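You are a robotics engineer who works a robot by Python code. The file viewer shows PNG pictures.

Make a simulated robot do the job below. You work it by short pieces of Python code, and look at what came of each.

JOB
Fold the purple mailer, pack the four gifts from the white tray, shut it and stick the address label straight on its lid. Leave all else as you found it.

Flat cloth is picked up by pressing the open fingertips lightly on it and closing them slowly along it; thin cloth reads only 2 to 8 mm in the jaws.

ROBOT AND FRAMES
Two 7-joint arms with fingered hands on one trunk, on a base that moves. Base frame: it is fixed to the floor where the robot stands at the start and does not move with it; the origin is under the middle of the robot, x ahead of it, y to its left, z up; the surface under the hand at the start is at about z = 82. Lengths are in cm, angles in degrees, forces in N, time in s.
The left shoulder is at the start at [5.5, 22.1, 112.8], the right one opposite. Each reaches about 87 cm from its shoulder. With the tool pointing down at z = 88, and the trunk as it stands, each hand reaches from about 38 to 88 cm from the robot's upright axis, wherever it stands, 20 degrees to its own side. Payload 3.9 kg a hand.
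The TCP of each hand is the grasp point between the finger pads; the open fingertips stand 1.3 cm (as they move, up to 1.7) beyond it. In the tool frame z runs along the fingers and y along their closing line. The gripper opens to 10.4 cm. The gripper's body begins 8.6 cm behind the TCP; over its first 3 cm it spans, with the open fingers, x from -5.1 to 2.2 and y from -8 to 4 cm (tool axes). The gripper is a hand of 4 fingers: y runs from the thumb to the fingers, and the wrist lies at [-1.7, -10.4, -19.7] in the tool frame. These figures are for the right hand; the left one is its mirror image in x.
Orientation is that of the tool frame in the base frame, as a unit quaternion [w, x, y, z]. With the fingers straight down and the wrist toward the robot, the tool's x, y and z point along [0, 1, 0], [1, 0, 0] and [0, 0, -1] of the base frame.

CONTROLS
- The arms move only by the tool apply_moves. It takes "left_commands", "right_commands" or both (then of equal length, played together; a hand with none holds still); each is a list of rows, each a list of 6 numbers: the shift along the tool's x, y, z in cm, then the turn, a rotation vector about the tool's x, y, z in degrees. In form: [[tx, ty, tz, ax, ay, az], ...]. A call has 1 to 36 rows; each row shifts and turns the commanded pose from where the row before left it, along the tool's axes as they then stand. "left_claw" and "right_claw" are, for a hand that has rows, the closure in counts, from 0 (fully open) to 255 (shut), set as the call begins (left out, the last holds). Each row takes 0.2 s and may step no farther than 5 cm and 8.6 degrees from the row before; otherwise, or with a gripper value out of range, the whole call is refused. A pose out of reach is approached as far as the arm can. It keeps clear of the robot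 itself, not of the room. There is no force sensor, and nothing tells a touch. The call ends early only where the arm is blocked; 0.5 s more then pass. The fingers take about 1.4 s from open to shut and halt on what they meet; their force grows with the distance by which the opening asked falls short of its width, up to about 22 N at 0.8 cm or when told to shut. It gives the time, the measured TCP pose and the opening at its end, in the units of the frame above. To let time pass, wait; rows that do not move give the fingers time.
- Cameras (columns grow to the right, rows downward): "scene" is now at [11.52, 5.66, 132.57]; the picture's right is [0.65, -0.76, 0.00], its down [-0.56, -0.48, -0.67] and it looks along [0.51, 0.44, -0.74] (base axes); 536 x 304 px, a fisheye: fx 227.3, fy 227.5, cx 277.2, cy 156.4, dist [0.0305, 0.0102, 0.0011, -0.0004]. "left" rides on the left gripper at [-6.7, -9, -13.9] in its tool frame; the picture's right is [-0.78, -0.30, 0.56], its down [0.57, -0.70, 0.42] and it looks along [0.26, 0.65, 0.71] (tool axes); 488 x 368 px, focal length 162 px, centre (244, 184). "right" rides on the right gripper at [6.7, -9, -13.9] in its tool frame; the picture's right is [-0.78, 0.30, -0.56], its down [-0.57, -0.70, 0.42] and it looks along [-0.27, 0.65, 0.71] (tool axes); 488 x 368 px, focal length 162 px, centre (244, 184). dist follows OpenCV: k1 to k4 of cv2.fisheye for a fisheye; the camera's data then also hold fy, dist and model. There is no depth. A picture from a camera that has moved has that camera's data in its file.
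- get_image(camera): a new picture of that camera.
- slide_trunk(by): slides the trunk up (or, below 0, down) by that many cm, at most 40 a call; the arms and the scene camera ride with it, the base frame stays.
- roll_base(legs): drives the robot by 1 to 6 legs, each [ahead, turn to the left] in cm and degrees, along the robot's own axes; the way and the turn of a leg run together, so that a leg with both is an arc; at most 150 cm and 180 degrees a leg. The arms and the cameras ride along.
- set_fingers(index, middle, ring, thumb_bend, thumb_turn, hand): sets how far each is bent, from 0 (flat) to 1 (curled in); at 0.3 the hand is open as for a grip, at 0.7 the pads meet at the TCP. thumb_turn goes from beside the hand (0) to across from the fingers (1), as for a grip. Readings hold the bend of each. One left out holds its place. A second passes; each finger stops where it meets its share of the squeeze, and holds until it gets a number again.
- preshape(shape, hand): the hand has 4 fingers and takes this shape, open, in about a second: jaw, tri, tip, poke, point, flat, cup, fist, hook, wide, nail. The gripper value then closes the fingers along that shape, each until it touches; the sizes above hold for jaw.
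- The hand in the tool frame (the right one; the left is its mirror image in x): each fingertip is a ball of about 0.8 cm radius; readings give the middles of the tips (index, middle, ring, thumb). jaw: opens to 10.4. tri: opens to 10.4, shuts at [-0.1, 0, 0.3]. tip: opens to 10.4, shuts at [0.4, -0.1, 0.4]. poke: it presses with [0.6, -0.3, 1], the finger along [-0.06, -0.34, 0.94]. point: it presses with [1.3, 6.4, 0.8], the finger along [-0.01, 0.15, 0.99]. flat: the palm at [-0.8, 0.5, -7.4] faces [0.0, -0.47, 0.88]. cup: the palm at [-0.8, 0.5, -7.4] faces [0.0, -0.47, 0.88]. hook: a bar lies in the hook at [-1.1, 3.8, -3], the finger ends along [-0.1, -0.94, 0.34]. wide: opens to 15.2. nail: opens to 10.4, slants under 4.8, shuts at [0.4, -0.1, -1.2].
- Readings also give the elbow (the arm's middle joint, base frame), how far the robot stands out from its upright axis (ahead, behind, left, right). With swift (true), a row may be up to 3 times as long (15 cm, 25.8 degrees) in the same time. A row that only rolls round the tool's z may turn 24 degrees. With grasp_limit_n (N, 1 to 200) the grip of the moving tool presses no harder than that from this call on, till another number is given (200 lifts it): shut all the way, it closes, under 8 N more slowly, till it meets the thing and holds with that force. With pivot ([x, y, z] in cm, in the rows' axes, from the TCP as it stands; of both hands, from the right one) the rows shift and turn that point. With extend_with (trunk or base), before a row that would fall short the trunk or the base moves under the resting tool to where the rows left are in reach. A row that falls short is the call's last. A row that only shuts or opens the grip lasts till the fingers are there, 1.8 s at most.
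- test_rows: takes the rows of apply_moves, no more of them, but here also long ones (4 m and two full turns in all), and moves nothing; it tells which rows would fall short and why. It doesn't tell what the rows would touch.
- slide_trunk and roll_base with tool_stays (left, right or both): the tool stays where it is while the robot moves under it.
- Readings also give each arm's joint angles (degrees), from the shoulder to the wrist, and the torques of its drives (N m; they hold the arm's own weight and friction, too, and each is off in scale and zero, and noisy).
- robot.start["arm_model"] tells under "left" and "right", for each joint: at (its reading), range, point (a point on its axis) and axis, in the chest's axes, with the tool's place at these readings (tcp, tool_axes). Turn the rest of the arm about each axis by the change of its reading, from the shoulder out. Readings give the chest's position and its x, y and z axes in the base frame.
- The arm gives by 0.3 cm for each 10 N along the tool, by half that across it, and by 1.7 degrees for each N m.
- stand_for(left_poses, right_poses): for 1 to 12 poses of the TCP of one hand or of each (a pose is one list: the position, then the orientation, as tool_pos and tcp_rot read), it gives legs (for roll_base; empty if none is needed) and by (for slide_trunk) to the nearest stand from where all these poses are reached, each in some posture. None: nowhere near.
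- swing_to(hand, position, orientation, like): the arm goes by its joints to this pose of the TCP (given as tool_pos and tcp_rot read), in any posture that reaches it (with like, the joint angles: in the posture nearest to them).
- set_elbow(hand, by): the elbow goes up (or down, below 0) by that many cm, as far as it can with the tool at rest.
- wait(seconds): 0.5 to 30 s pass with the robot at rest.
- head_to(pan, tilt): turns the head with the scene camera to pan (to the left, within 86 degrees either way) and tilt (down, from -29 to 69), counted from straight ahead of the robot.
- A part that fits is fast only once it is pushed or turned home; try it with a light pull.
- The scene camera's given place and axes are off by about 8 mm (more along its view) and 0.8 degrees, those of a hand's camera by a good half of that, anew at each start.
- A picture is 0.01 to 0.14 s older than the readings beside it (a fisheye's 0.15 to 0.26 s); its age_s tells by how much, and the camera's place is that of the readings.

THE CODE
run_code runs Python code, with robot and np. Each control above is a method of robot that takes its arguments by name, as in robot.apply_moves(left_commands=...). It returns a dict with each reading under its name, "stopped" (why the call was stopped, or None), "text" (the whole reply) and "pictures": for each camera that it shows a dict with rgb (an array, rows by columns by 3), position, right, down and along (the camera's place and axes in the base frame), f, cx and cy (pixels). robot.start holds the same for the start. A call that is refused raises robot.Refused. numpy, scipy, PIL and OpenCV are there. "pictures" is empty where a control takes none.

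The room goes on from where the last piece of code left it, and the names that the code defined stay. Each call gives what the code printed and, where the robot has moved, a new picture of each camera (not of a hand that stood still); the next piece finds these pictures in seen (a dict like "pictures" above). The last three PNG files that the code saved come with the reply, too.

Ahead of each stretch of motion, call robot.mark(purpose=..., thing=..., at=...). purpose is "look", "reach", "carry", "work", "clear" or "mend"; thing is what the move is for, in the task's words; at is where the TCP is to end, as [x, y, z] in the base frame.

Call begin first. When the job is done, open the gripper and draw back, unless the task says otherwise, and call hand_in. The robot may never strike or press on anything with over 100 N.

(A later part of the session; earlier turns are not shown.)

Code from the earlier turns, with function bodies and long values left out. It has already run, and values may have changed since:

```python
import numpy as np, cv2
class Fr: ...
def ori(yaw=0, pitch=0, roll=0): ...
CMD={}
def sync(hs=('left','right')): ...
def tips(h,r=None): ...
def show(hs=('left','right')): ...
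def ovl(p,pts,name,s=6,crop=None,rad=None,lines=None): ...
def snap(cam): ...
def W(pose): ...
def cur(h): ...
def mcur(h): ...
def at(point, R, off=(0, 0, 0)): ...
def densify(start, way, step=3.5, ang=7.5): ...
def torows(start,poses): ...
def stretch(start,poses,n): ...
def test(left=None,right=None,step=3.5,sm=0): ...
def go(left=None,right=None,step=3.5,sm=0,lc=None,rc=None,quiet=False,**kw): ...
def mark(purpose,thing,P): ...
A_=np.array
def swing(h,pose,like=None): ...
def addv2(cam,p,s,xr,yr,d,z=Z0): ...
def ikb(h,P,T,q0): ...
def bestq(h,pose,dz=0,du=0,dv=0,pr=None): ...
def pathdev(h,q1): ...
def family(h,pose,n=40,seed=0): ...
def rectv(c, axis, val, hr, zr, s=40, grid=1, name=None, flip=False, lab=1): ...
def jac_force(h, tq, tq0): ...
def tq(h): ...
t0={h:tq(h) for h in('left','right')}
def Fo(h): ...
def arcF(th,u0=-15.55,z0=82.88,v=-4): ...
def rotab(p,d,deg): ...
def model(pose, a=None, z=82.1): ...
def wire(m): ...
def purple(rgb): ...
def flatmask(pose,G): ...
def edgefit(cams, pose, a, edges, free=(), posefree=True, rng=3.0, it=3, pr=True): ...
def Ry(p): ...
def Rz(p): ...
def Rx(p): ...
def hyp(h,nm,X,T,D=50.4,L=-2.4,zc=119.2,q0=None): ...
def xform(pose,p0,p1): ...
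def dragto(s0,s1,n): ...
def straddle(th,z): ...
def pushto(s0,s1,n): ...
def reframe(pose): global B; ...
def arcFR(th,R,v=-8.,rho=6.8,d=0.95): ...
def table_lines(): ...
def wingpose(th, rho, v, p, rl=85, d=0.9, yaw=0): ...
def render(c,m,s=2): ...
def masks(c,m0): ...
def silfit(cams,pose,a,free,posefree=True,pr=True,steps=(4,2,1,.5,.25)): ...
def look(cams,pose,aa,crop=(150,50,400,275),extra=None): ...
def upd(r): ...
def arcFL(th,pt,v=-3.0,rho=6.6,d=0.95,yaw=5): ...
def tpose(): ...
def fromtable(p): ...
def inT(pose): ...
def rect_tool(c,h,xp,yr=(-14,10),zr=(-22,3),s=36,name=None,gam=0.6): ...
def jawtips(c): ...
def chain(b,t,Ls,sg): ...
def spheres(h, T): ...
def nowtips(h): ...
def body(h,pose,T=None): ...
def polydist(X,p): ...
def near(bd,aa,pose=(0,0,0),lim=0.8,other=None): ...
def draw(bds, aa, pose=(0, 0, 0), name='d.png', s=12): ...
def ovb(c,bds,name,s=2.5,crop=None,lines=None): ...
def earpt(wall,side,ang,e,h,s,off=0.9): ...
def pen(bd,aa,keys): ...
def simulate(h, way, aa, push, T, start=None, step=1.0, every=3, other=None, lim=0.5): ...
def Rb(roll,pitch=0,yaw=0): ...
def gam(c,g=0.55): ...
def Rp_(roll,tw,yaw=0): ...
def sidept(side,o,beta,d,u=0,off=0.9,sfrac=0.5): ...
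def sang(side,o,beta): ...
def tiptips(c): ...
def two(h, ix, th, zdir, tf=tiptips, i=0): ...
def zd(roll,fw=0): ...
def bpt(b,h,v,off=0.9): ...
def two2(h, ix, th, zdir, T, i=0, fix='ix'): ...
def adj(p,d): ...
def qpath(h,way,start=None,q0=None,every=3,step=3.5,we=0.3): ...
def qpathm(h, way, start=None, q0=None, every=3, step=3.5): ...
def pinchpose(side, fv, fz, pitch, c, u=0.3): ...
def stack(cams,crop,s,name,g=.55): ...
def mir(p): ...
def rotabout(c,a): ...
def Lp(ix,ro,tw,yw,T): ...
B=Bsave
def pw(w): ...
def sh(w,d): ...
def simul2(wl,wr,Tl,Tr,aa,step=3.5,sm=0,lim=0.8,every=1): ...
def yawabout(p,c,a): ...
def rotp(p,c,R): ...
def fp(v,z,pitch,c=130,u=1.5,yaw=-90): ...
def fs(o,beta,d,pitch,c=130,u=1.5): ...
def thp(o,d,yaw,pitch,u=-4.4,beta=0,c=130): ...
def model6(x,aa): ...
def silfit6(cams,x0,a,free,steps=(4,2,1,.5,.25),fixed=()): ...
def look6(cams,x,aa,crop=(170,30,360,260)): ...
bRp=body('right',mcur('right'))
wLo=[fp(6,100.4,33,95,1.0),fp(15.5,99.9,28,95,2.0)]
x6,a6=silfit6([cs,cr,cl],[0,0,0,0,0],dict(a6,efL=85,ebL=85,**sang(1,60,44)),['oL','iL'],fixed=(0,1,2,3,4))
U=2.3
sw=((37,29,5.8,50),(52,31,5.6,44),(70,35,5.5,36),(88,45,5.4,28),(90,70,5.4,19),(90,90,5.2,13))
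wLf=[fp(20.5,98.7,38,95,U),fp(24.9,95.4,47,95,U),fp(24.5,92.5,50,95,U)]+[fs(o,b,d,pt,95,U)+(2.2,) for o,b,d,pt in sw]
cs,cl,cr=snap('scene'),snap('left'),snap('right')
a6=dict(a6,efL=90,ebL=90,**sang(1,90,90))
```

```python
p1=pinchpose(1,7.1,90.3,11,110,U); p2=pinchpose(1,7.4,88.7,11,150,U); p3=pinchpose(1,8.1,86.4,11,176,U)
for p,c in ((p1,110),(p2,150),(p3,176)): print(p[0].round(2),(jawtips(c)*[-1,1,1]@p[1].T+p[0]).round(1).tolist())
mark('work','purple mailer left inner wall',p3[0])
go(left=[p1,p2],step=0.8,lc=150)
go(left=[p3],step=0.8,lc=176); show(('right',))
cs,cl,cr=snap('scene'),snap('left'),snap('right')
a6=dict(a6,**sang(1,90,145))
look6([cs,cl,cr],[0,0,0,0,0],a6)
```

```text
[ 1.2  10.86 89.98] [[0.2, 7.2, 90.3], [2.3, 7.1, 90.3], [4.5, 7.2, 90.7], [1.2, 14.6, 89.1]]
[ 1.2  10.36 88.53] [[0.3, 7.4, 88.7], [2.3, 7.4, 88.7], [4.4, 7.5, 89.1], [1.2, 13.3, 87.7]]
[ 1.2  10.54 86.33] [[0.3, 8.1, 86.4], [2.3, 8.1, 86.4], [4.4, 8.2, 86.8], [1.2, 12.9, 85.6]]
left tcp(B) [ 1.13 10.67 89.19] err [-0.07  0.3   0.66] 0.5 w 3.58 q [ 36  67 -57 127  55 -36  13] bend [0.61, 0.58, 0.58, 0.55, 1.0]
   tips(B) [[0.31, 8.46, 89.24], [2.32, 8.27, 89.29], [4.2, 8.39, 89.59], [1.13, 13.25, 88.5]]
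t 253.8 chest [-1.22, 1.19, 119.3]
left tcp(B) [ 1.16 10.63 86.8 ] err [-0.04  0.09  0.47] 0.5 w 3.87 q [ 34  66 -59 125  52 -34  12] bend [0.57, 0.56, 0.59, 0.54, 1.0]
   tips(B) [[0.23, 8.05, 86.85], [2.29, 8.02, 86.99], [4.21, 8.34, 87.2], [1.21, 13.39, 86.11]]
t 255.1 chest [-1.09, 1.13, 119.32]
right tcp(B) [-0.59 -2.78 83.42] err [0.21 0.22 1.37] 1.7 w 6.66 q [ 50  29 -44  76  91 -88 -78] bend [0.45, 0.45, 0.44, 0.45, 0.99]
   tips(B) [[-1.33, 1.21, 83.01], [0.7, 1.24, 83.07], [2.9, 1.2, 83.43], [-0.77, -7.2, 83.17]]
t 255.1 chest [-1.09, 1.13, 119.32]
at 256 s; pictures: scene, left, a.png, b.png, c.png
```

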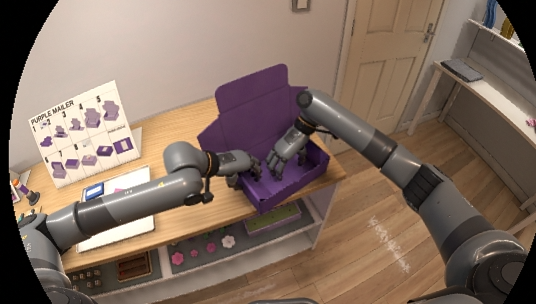

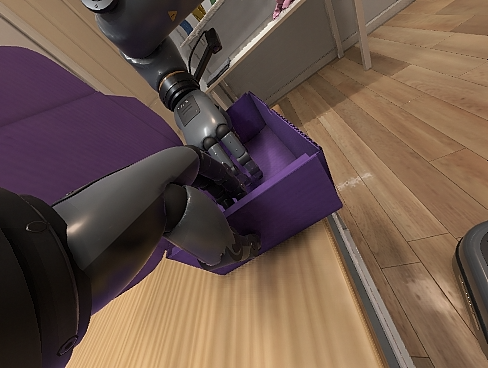

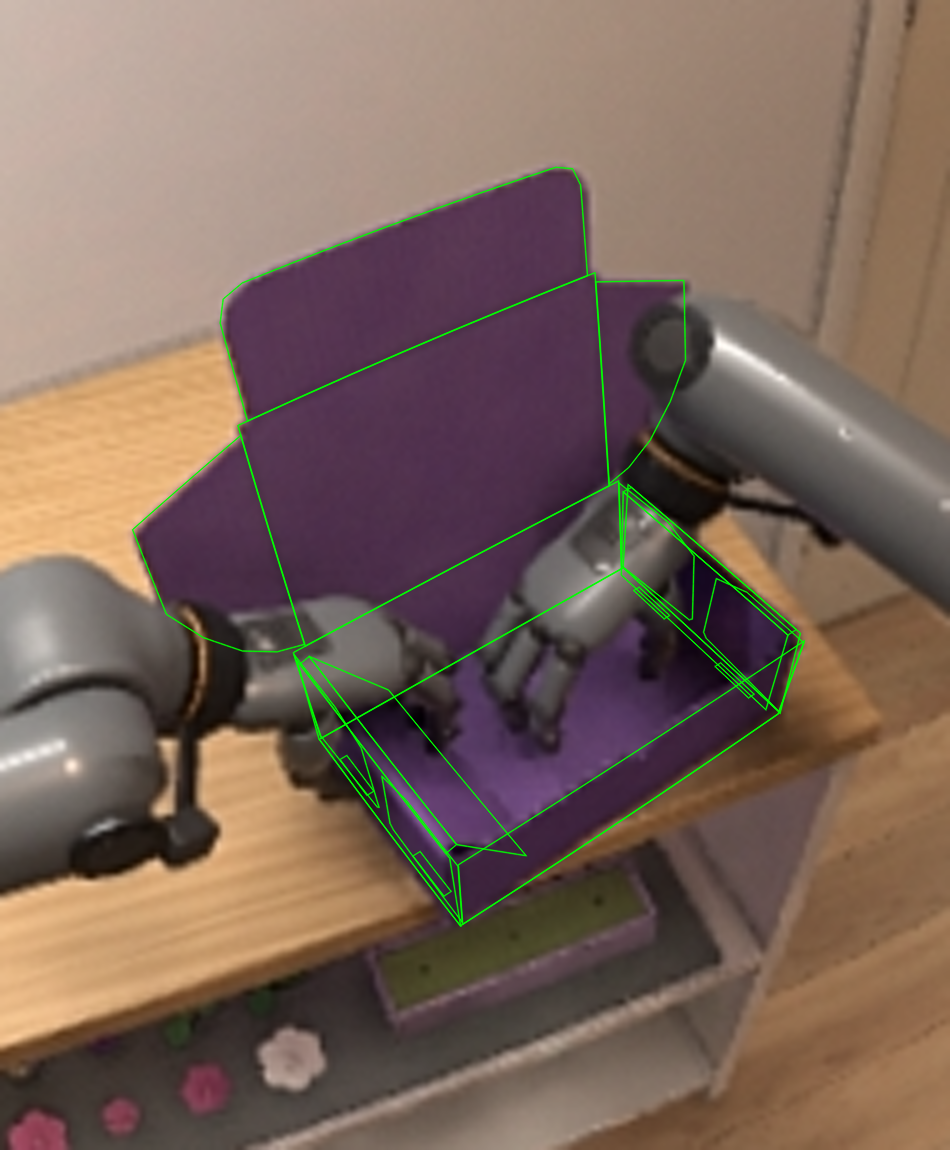

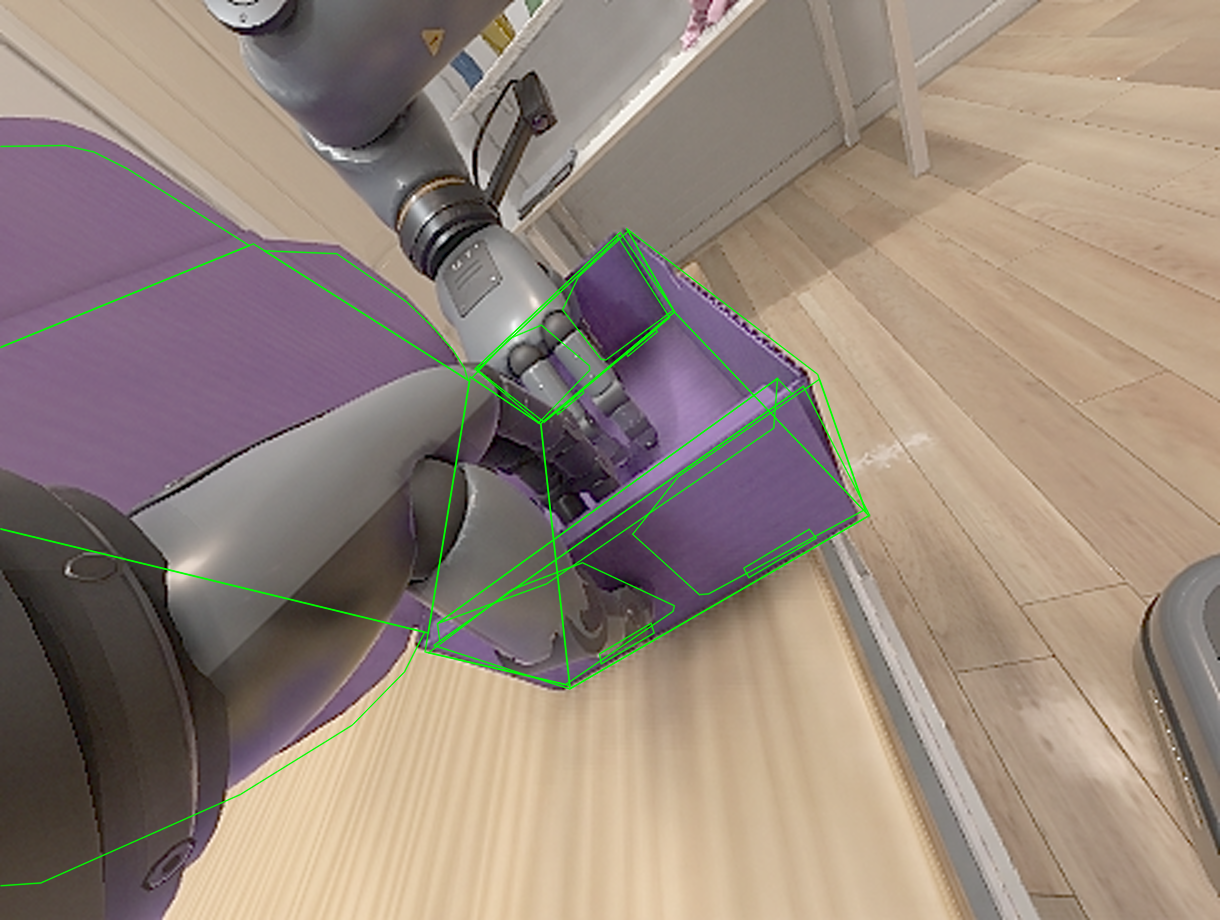

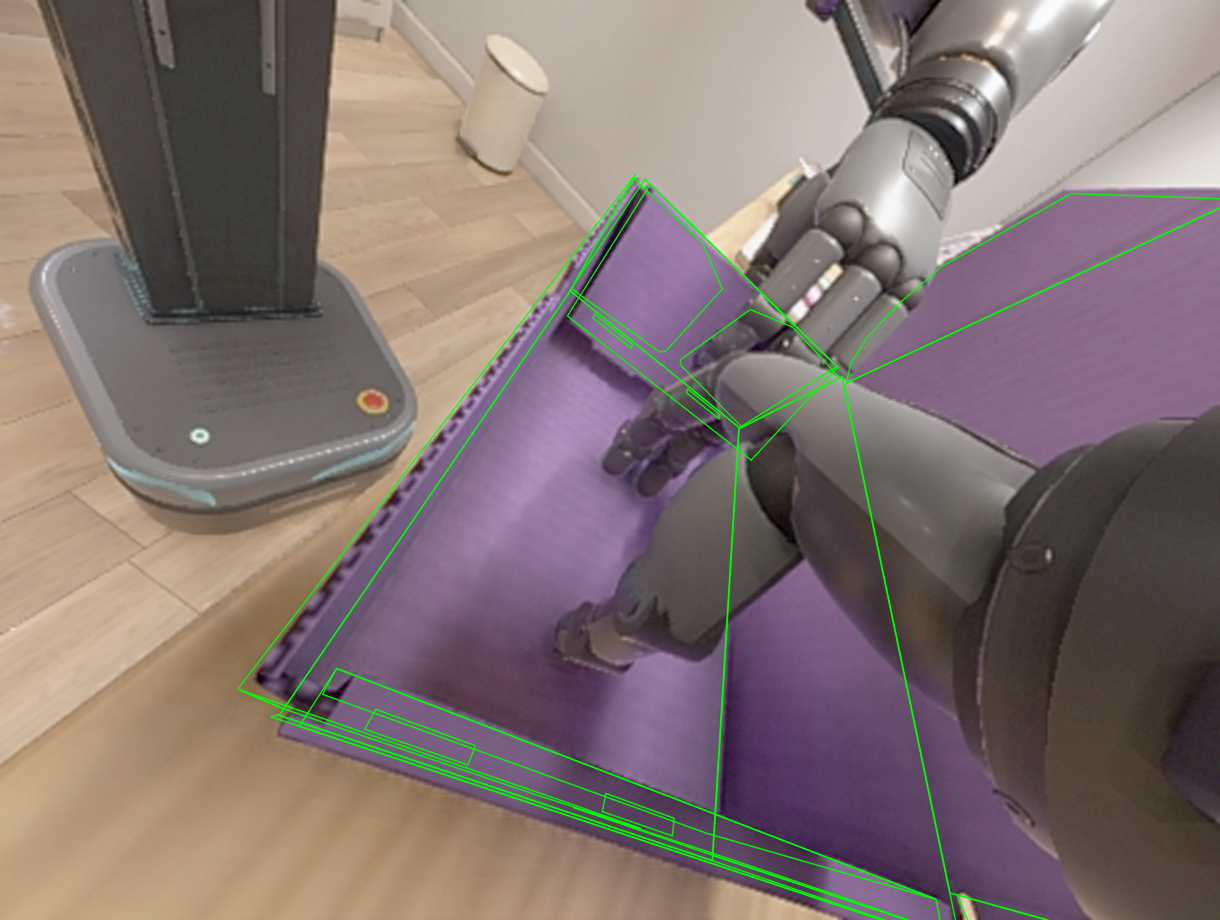

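```python
R11=ori(-90,11)
p4=(A_([1.2,11.4,83.95]),R11); p5=(A_([1.2,11.7,84.15]),R11)
print(near(body('left',adj(p4,A_([0,0,.3])),205),dict(a6,**sang(1,90,172)),lim=0.6))
mark('work','purple mailer left inner wall tabs',p5[0])
go(left=[p4],step=0.7,lc=205)
t0['left']=tq('left')
go(left=[p5,p5,p5],step=0.7,lc=255); print(Fo('left'))
cs,cl,cr=snap('scene'),snap('left'),snap('right')
a6=dict(a6,**sang(1,90,180))
look6([cs,cl,cr],[0,0,0,0,0],a6)
ovl(gam(cr),[],'a.png',9,(215,60,345,180))
```

```text
{'ebL': (0.2, 'th3'), 'oL': (0.1, 'th3'), 'iL': (0.3, 'ring3')}
left tcp(B) [ 1.15 11.6  85.33] err [-0.05  0.2   1.38] 0.4 w 2.68 q [ 32  66 -59 124  51 -32  11] bend [0.65, 0.63, 0.63, 0.59, 1.0]
   tips(B) [[0.32, 9.87, 85.41], [2.28, 9.74, 85.5], [4.3, 9.82, 85.61], [1.16, 13.12, 84.87]]
t 256.9 chest [-1.3, 0.98, 119.2]
left tcp(B) [ 1.11 11.75 85.32] err [-0.09  0.05  1.17] 0.5 w 2.57 q [ 32  67 -59 125  51 -32  11] bend [0.64, 0.63, 0.63, 0.6, 1.0]
   tips(B) [[0.28, 10.02, 85.4], [2.24, 9.88, 85.5], [4.26, 9.97, 85.61], [1.08, 13.2, 84.91]]
t 257.8 chest [-1.22, 1.26, 119.33]
[-0.8  0.4 -1.8]
at 258 s; pictures: scene, left, b.png, c.png, a.png
```

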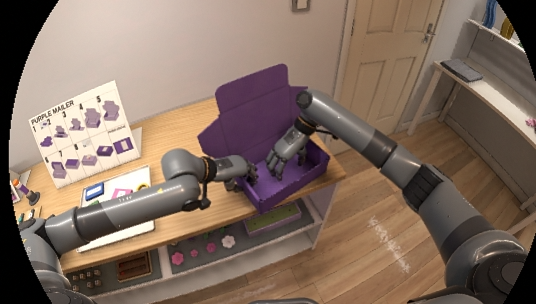

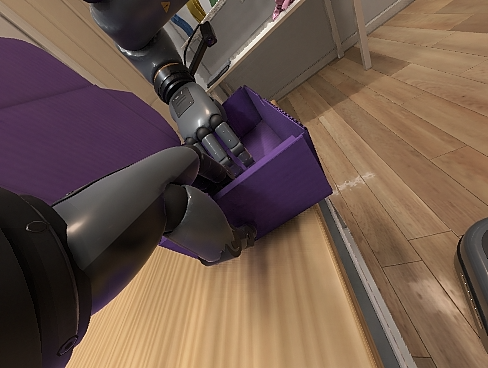

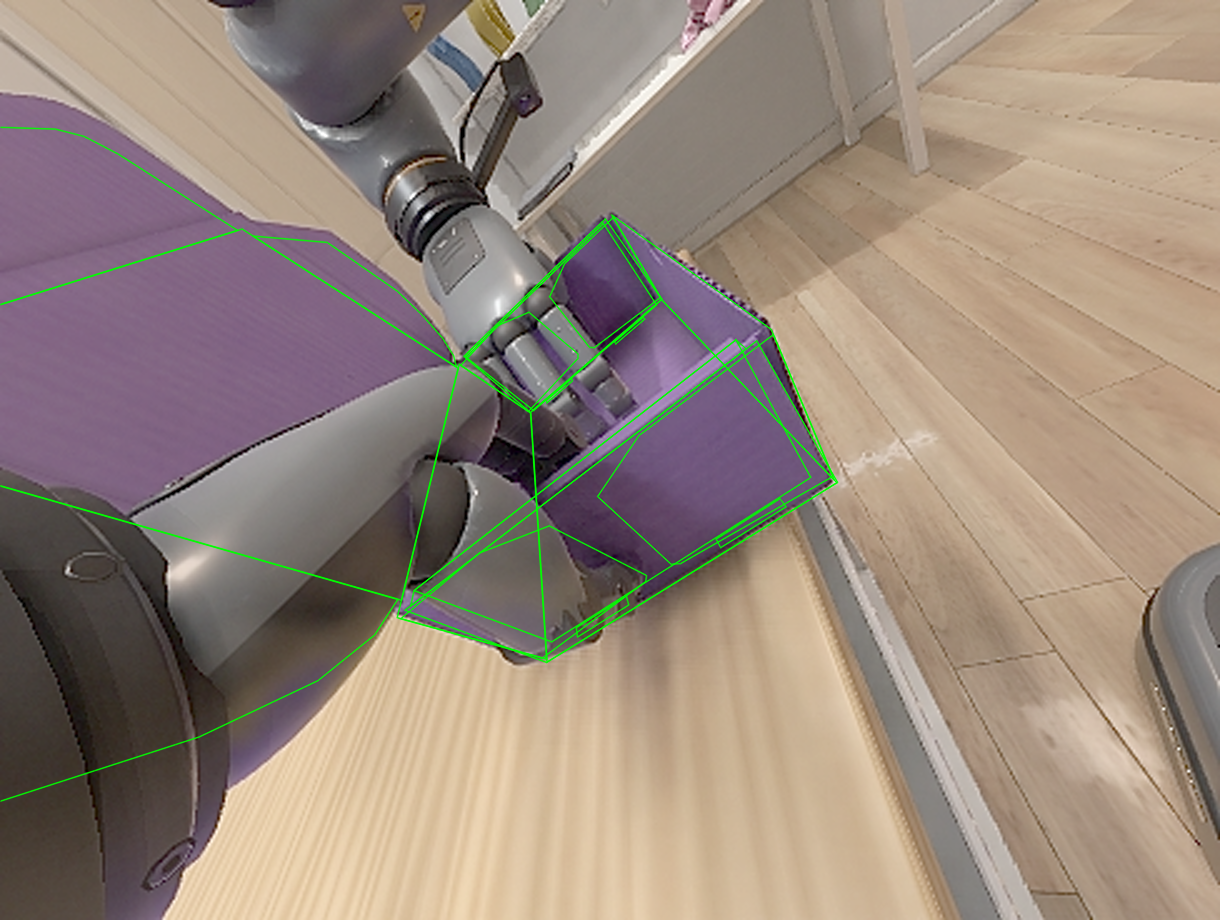

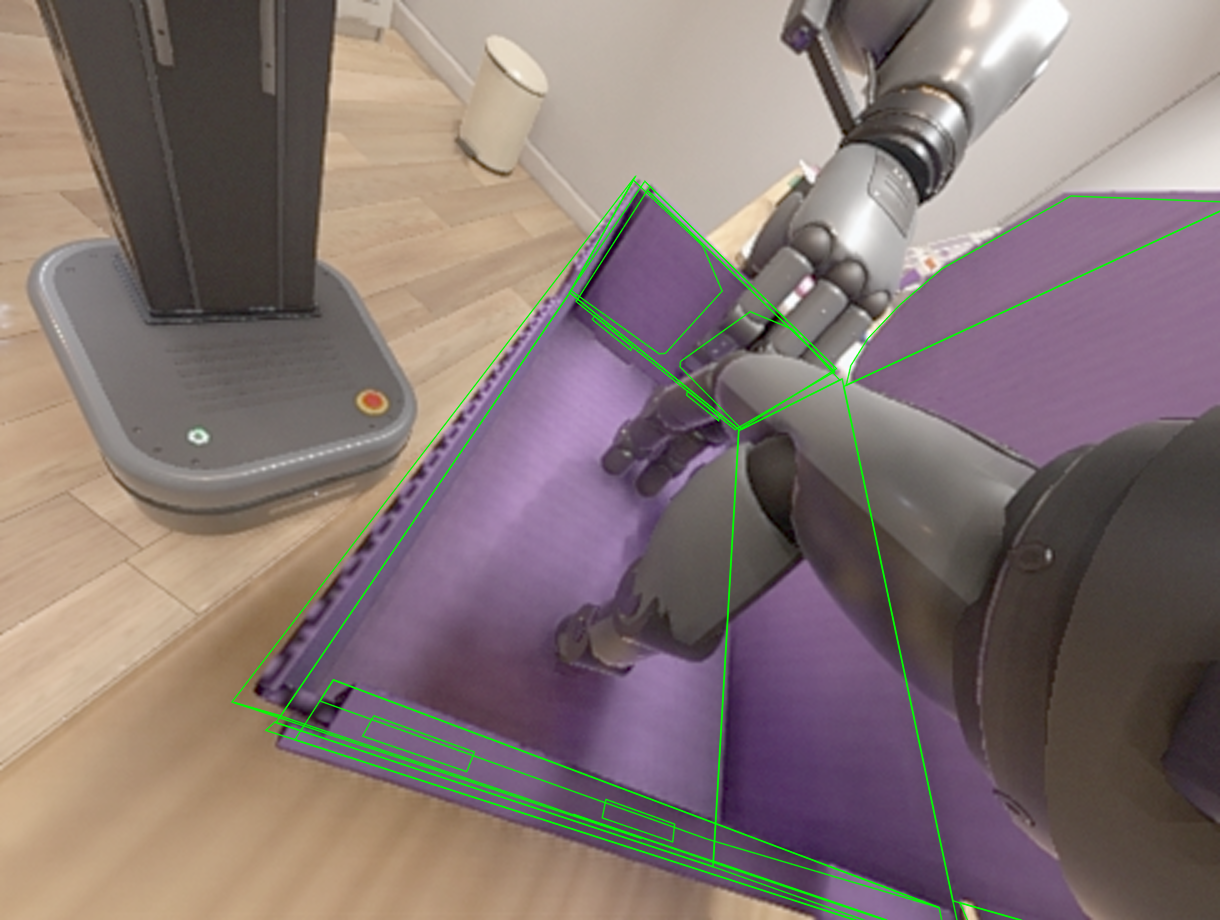

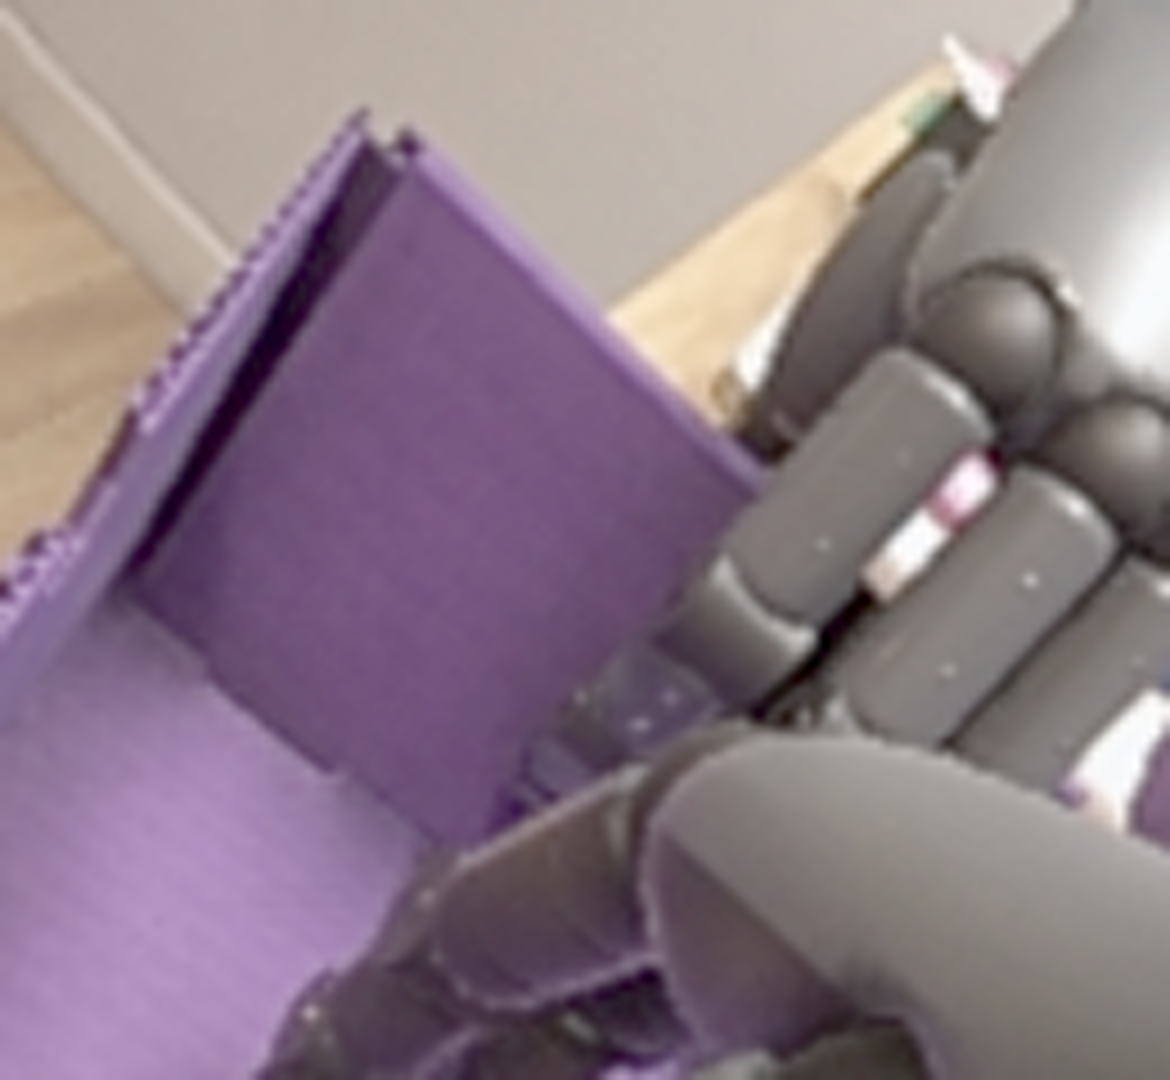

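```python
p6=(A_([1.2,11.9,85.25]),R11)
go(left=[p6,p6,p6],step=0.5); print(Fo('left'))
cr=snap('right'); ovl(gam(cr),[],'a.png',7,(215,60,345,180))
```

```text
left tcp(B) [ 1.01 11.86 85.48] err [-0.19 -0.04  0.23] 0.3 w 1.98 q [ 32  67 -59 126  52 -32  11] bend [0.64, 0.64, 0.63, 0.62, 1.0]
   tips(B) [[0.18, 10.14, 85.36], [2.07, 10.17, 85.45], [4.02, 10.16, 85.83], [1.11, 13.23, 85.17]]
t 259.2 chest [-0.96, 1.05, 119.22]
[  1.3  -7.7 -19.6]
at 259 s; pictures: scene, left, a.png
```

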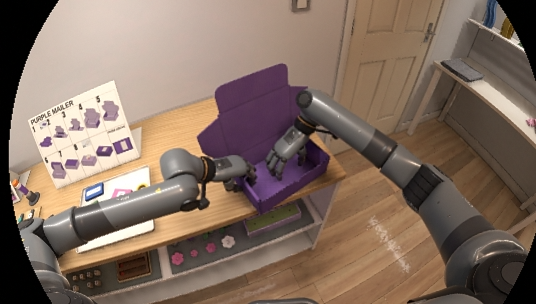

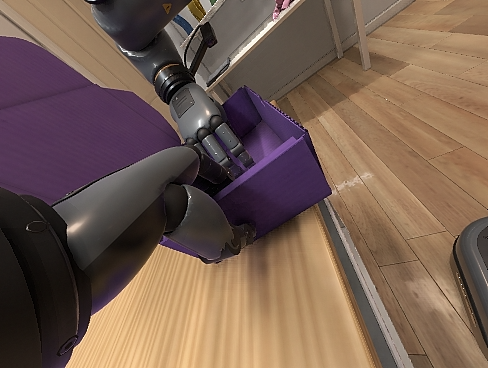

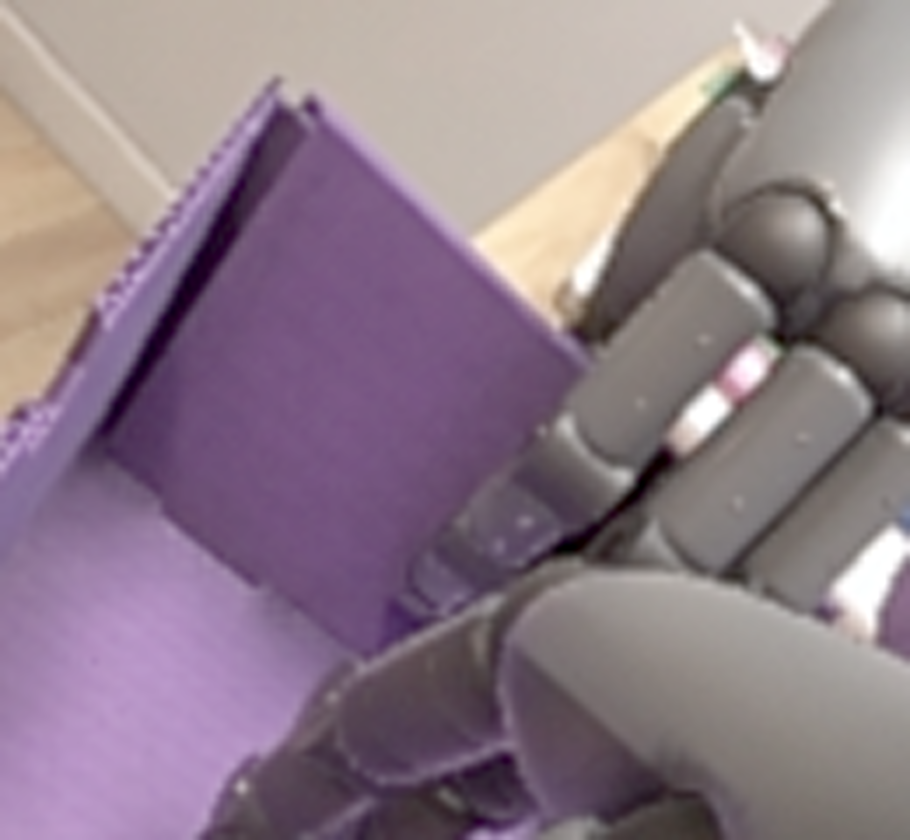

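```python
p7=(A_([1.2,11.6,83.9]),R11); p8=(A_([1.2,11.85,84.05]),R11)
c0=cur('left')
go(left=[c0,c0,(A_([1.2,11.65,85.0]),R11),p7],step=0.6,lc=196)
go(left=[p8,p8,p8,p8],step=0.7,lc=255); print(Fo('left'))
cr=snap('right'); ovl(gam(cr),[],'a.png',7,(215,60,345,180))
```

```text
left tcp(B) [ 1.13 11.72 84.22] err [-0.07  0.12  0.32] 0.3 w 2.69 q [ 31  66 -60 124  50 -32  10] bend [0.62, 0.61, 0.62, 0.59, 1.0]
   tips(B) [[0.36, 9.69, 84.23], [2.23, 9.74, 84.22], [4.28, 9.84, 84.57], [1.11, 13.42, 83.85]]
t 260.9 chest [-1.01, 1.05, 119.22]
left tcp(B) [ 1.04 12.05 84.2 ] err [-0.16  0.2   0.15] 0.5 w 1.42 q [ 31  66 -60 124  50 -32  10] bend [0.68, 0.67, 0.66, 0.65, 1.0]
   tips(B) [[0.18, 10.8, 84.18], [2.16, 10.79, 84.18], [4.12, 10.64, 84.51], [1.01, 13.2, 83.91]]
t 262.2 chest [-1.01, 1.08, 119.22]
[ -2.2  -5.2 -24.8]
at 262 s; pictures: scene, left, a.png
```

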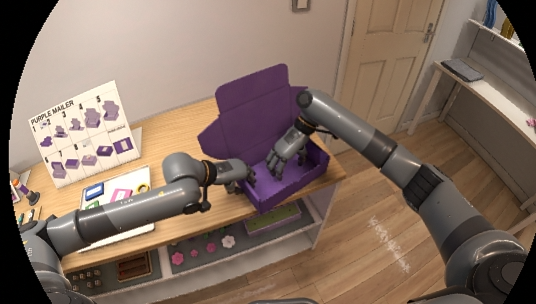

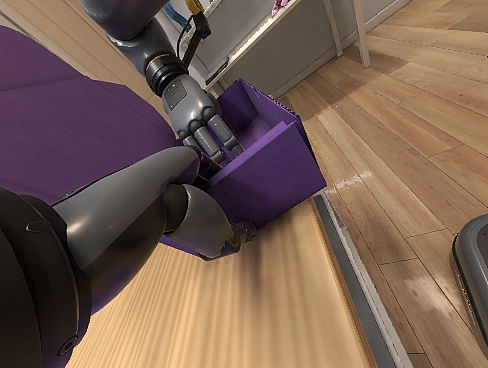

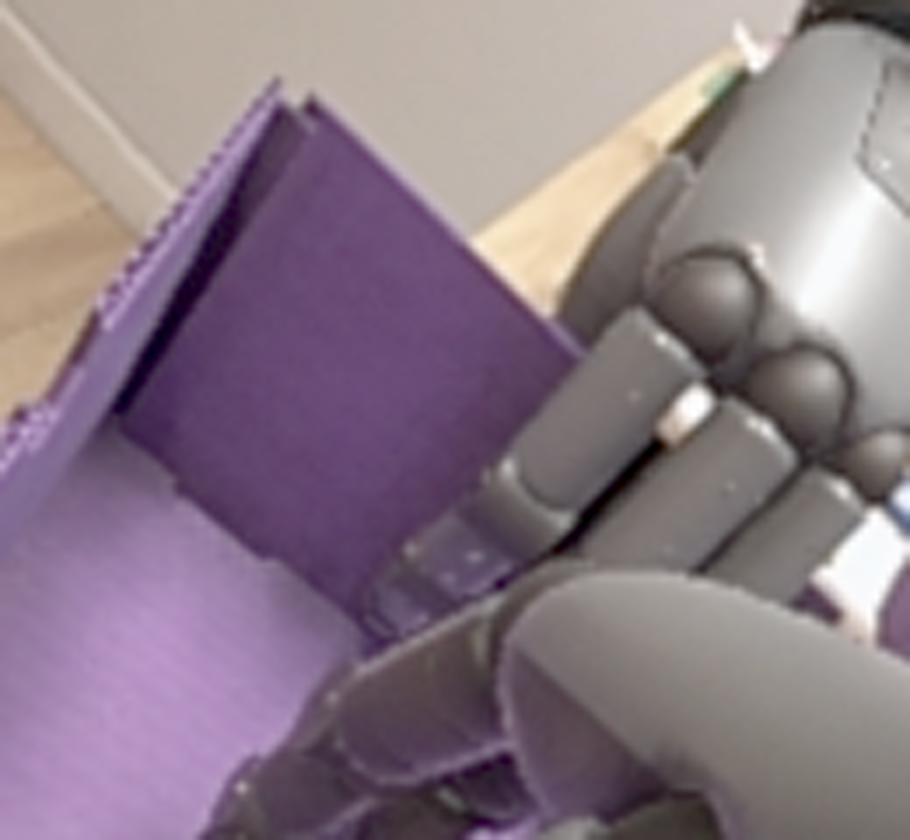

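```python
p9=(A_([1.2,12.35,84.05]),R11)
go(left=[p9,p9,p9,p9],step=0.7); print(Fo('left'))
cr=snap('right'); ovl(gam(cr),[],'a.png',7,(215,60,345,180))
T=B.l(tips('left')); print('gap',(T[3,1]-T[:3,1]).round(2))
```

```text
left tcp(B) [ 1.06 12.34 84.12] err [-0.14 -0.01  0.07] 0.4 w 0.99 q [ 30  67 -59 124  50 -31  10] bend [0.69, 0.68, 0.67, 0.67, 1.0]
   tips(B) [[0.24, 11.11, 83.99], [2.14, 11.16, 84.1], [4.17, 11.07, 84.56], [1.14, 13.21, 83.8]]
t 263.2 chest [-0.93, 1.06, 119.22]
[ -1.1  -7.9 -26.9]
gap [2.1  2.04 2.14]
at 263 s; pictures: scene, left, a.png
```

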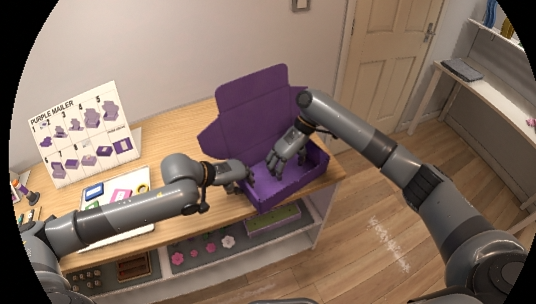

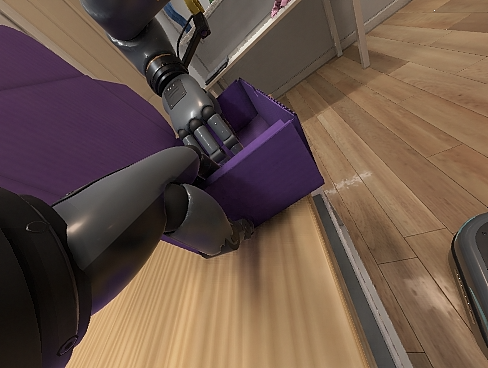

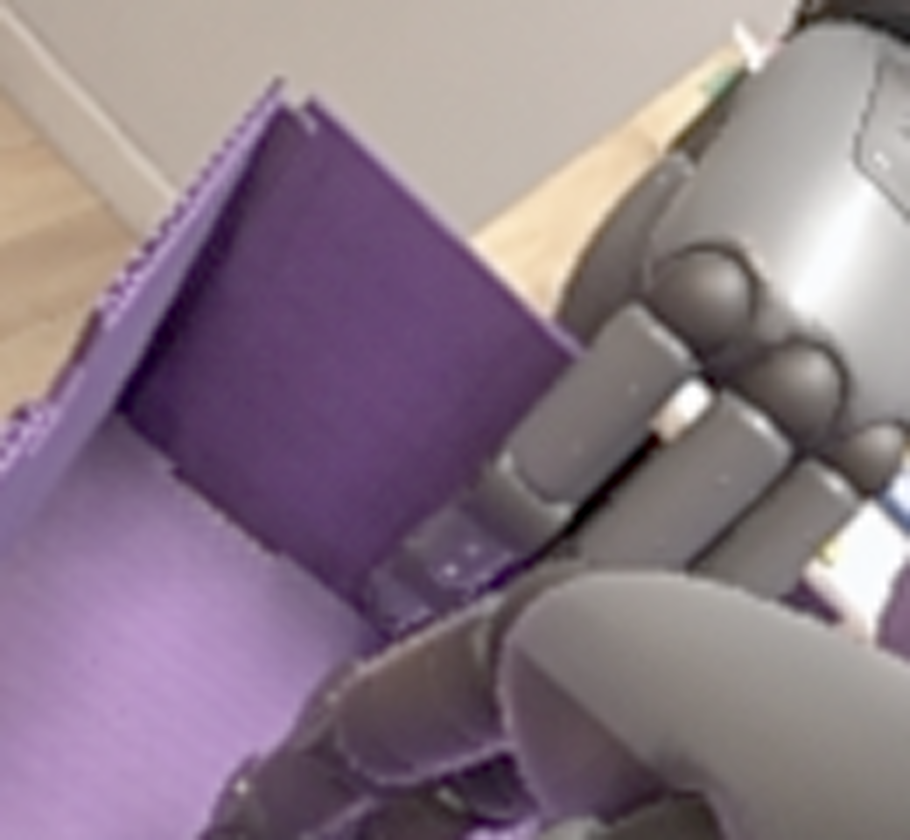

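```python
def fr_(u,v,z,yaw,pitch,c=90,roll=0): return at(A_([u,v,z]),ori(yaw,pitch,roll),jawtips(c)[1])
bL=body('left',mcur('left'))
SB=dict(a6,**sang(1,90,180),efL=90,ebL=90)
hT=fr_(-4.6,11.75,91.0,84,22)
c0=cur('right')
wRt=[adj(c0,A_([0,0,3.0])),fr_(-2.2,4.5,90.5,87,12),fr_(-4.4,9.8,93.0,84,20),adj(hT,A_([0,0,1.0]))]
simulate('right',wRt+[hT],SB,{},90,other=bL,every=2,lim=0.9)
print((jawtips(90)@hT[1].T+hT[0]).round(2)); qpathm('right',wRt); test(right=wRt,sm=1)
draw([bL,body('right',hT,90)],SB)
```

```text
0 [-0.8 -3.  83. ] {} {'base': (-0.3, 'th3'), 'table': (-0.1, 'th3')}
2 [-0.8 -3.  85. ] {} {}
4 [-1.6 -2.  86.5] {} {}
6 [-2.4 -1.1 87.9] {} {}
8 [-3.1 -0.1 89.3] {} {}
10 [-3.9  1.2 90.3] {} {}
12 [-4.5  2.8 90.9] {} {}
14 [-5.2  4.3 91.4] {} {'hand': (1.4, 'ring3', 'ix1')}
16 [-5.9  5.9 92. ] {} {'hand': (1.0, 'ring3', 'ix1')}
18 [-6.   7.2 91.2] {} {'hand': (0.4, 'ring3', 'palm')}
20 [-6.1  7.9 89.8] {} {'f': (0.8, 'th2'), 'efL': (0.5, 'mid3'), 'oL': (0.2, 'ix3'), 'sL': (0.1, 'mid3'), 'iL': (0.2, 'mid3'), 'hand': (0.4, 'ring3', 'palm')}
[[-6.72 11.89 91.04]
 [-4.6  11.75 91.  ]
 [-2.4  11.37 91.37]
 [-6.51  4.07 88.08]]
   0 [ 50  30 -42  76  93 -89 -77] 0.0
   3 [ 41  35 -34  95 103 -88 -67] 0.0
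   5 [ 36  34 -34 101 104 -82 -64] 0.0
6 rows: every row is in reach
right fingertips at the last pose, as now bent (base frame): [[41.1, 8.7, 92.2], [43.0, 9.8, 92.2], [44.9, 10.9, 92.5], [46.1, 2.4, 89.2]]
at 263 s; pictures: scene, d.png
```

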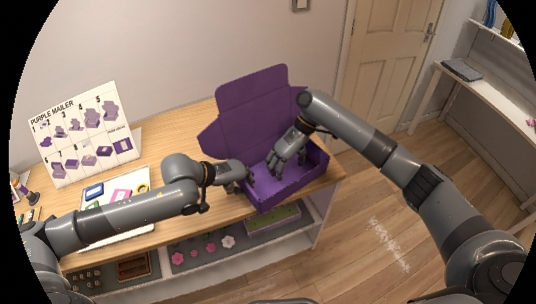

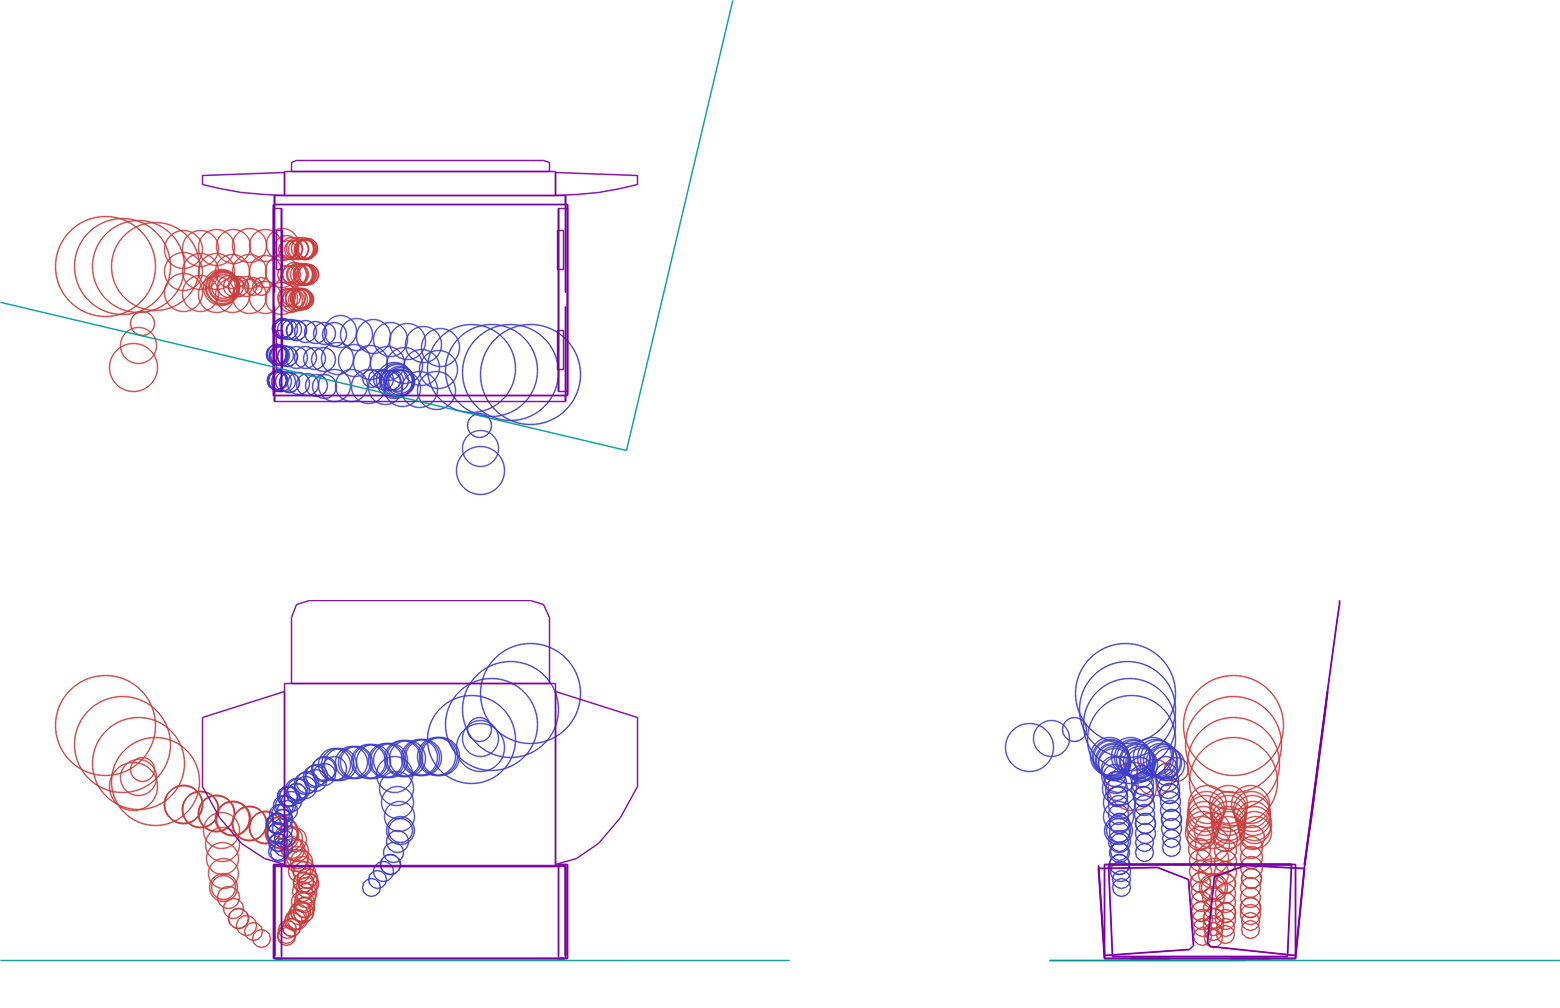

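```python
pT=fromtable([-6,6,0]); print(pT)
cL=cur('left'); cL=(A_([1.1,12.2,84.05]),cL[1])
def bxp(s): return A_([pT[0]*min(1,s*1.4),pT[1]*s,pT[2]*s])
ss=[0,0,0,0,0.03,0.1,0.2,0.33,0.47,0.61,0.74,0.85,0.94,0.99,1,1]
wL=[xform(cL,[0,0,0],bxp(s)) for s in ss]
hT=fr_(-4.7,11.75,91.0,86,22)
rel=[adj(c0,A_([0,0,2.0])),adj(c0,A_([0,0,5.0])),adj(c0,A_([-.3,0.2,8.0]))]
rel+=densify(rel[-1],[fr_(-3.8,6.5,94.0,87,14),fr_(-4.7,10.8,93.6,86,21),adj(hT,A_([0,0,1.2]))],1.0)
rel=rel[:3]+stretch(rel[2],rel[3:],13)
wR=[xform(p,[0,0,0],bxp(s)) for p,s in zip(rel,ss)]
for i,p in enumerate(rel): print(i,p[0].round(1),near(body('right',p,90),SB,other=bL,lim=0.8))
def rows2(wL=None,wR=None,testonly=False,lc=None,rc=None,**kw):
    a={}
    if wL is not None: a['left_commands']=torows(cur('left'),wL)
    if wR is not None: a['right_commands']=torows(cur('right'),wR)
    if testonly: print(robot.test_rows(**a)['text']); print([np.abs(A_(v)[:,:3]).max().round(1) for v in a.values()]); return
    if lc is not None: a['left_claw']=int(lc)
    if rc is not None: a['right_claw']=int(rc)
    r=upd(robot.apply_moves(**a,**kw)); hs=[]
    if wL is not None: CMD['left']=W(wL[-1]); hs.append('left')
    if wR is not None: CMD['right']=W(wR[-1]); hs.append('right')
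    if r.get('stopped'): sync(tuple(hs))
    show(tuple(hs)); return r
rows2(wL,wR,True); qpathm('left',wL[-1:],every=9); qpathm('right',wR[2::4],every=4)
```

```text
[  7.8  16.  -13.3]
0 [-0.8 -3.  84. ] {'base': (0.7, 'th3')}
1 [-0.8 -3.  87. ] {}
2 [-1.1 -2.8 90. ] {}
3 [-1.7 -2.  90.5] {}
4 [-2.3 -1.3 91. ] {}
5 [-2.8 -0.5 91.5] {}
6 [-3.4  0.2 92. ] {}
7 [-4.   1.  92.5] {}
8 [-4.6  1.7 92.9] {}
9 [-5.1  2.5 93.4] {}
10 [-5.4  3.5 93.2] {}
11 [-5.6  4.5 93. ] {'hand': (2.0, 'ring3', 'ix1')}
12 [-5.8  5.6 92.7] {'hand': (1.4, 'ring3', 'palm')}
13 [-6.   6.6 92.5] {'hand': (1.0, 'ring3', 'palm')}
14 [-6.1  7.3 91.9] {'hand': (0.7, 'ring3', 'palm')}
15 [-6.1  7.8 91. ] {'hand': (0.5, 'ring3', 'palm')}
every row is in reach
left fingertips at the last pose, as now bent (base frame): [[45.8, 30.9, 84.2], [47.6, 31.6, 84.2], [49.5, 32.4, 84.6], [45.9, 33.1, 84.0]]
right fingertips at the last pose, as now bent (base frame): [[39.0, 28.8, 92.4], [41.0, 29.5, 92.4], [43.1, 30.2, 92.7], [42.7, 21.6, 89.4]]
[np.float64(2.3), np.float64(3.4)]
   0 [ 32  73 -61 124  63 -26  -1] 0.01
   5 [ 22  82 -40 107 123 -44 -66] 0.01
   0 [ 50  30 -42  76  93 -89 -78] 0.0
   4 [ 49  31 -38  90  98 -88 -63] 0.0
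   8 [ 49  20 -43  92  90 -74 -49] 0.0
   11 [ 45  14 -48  95  83 -63 -42] 0.0
at 263 s; pictures: scene
```

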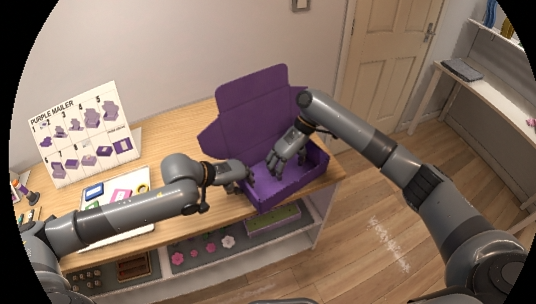

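```python
mark('carry','purple mailer',wL[-1][0])
rows2(wL,wR)
reframe(pT); print(tpose())
cs,cl,cr=snap('scene'),snap('left'),snap('right')
bp,aa=silfit([cs,cr],[0,0,0],SB,['b','f'])
look([cs,gam(cl),gam(cr)],bp,aa,crop=(100,40,330,260)); show()
```

```text
left tcp(B) [11.68 27.52 84.45] err [-0.  -0.1  0.4] 0.4 w 0.94 q [ 27  85 -46 108 126 -42 -67] bend [0.69, 0.68, 0.67, 0.67, 1.0]
   tips(B) [[10.61, 26.5, 84.32], [12.47, 26.13, 84.43], [14.43, 25.58, 84.88], [11.96, 28.35, 84.13]]
right tcp(B) [ 3.7  25.12 91.09] err [0.01 0.1  0.08] 0.2 w 6.66 q [ 44  13 -48  94  82 -62 -43] bend [0.44, 0.45, 0.44, 0.45, 0.99]
   tips(B) [[3.92, 29.3, 92.23], [5.94, 28.53, 92.23], [8.01, 27.8, 92.58], [2.51, 21.38, 89.23]]
t 267.5 chest [-0.54, 0.95, 119.23]
[-6.  6.  0.]
pose [ 0.5  -0.19 -0.15] {'b': 84.0, 'f': 85.0} cost 1810
left tcp(B) [ 1.12 12.1  84.45] err [ 0.02 -0.1   0.4 ] 0.4 w 0.94 q [ 27  85 -46 108 126 -42 -67] bend [0.69, 0.68, 0.67, 0.67, 1.0]
   tips(B) [[0.32, 10.86, 84.32], [2.22, 10.93, 84.43], [4.25, 10.84, 84.88], [1.2, 12.97, 84.13]]
right tcp(B) [-6.09  7.92 91.09] err [-0.01  0.1   0.08] 0.2 w 6.66 q [ 44  13 -48  94  82 -62 -43] bend [0.44, 0.45, 0.44, 0.45, 0.99]
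   tips(B) [[-6.84, 12.05, 92.23], [-4.7, 11.76, 92.23], [-2.51, 11.53, 92.58], [-6.39, 4.02, 89.23]]
t 267.5 chest [-0.54, 0.95, 119.23]
at 268 s; pictures: scene, right, left, a.png, b.png, c.png
```

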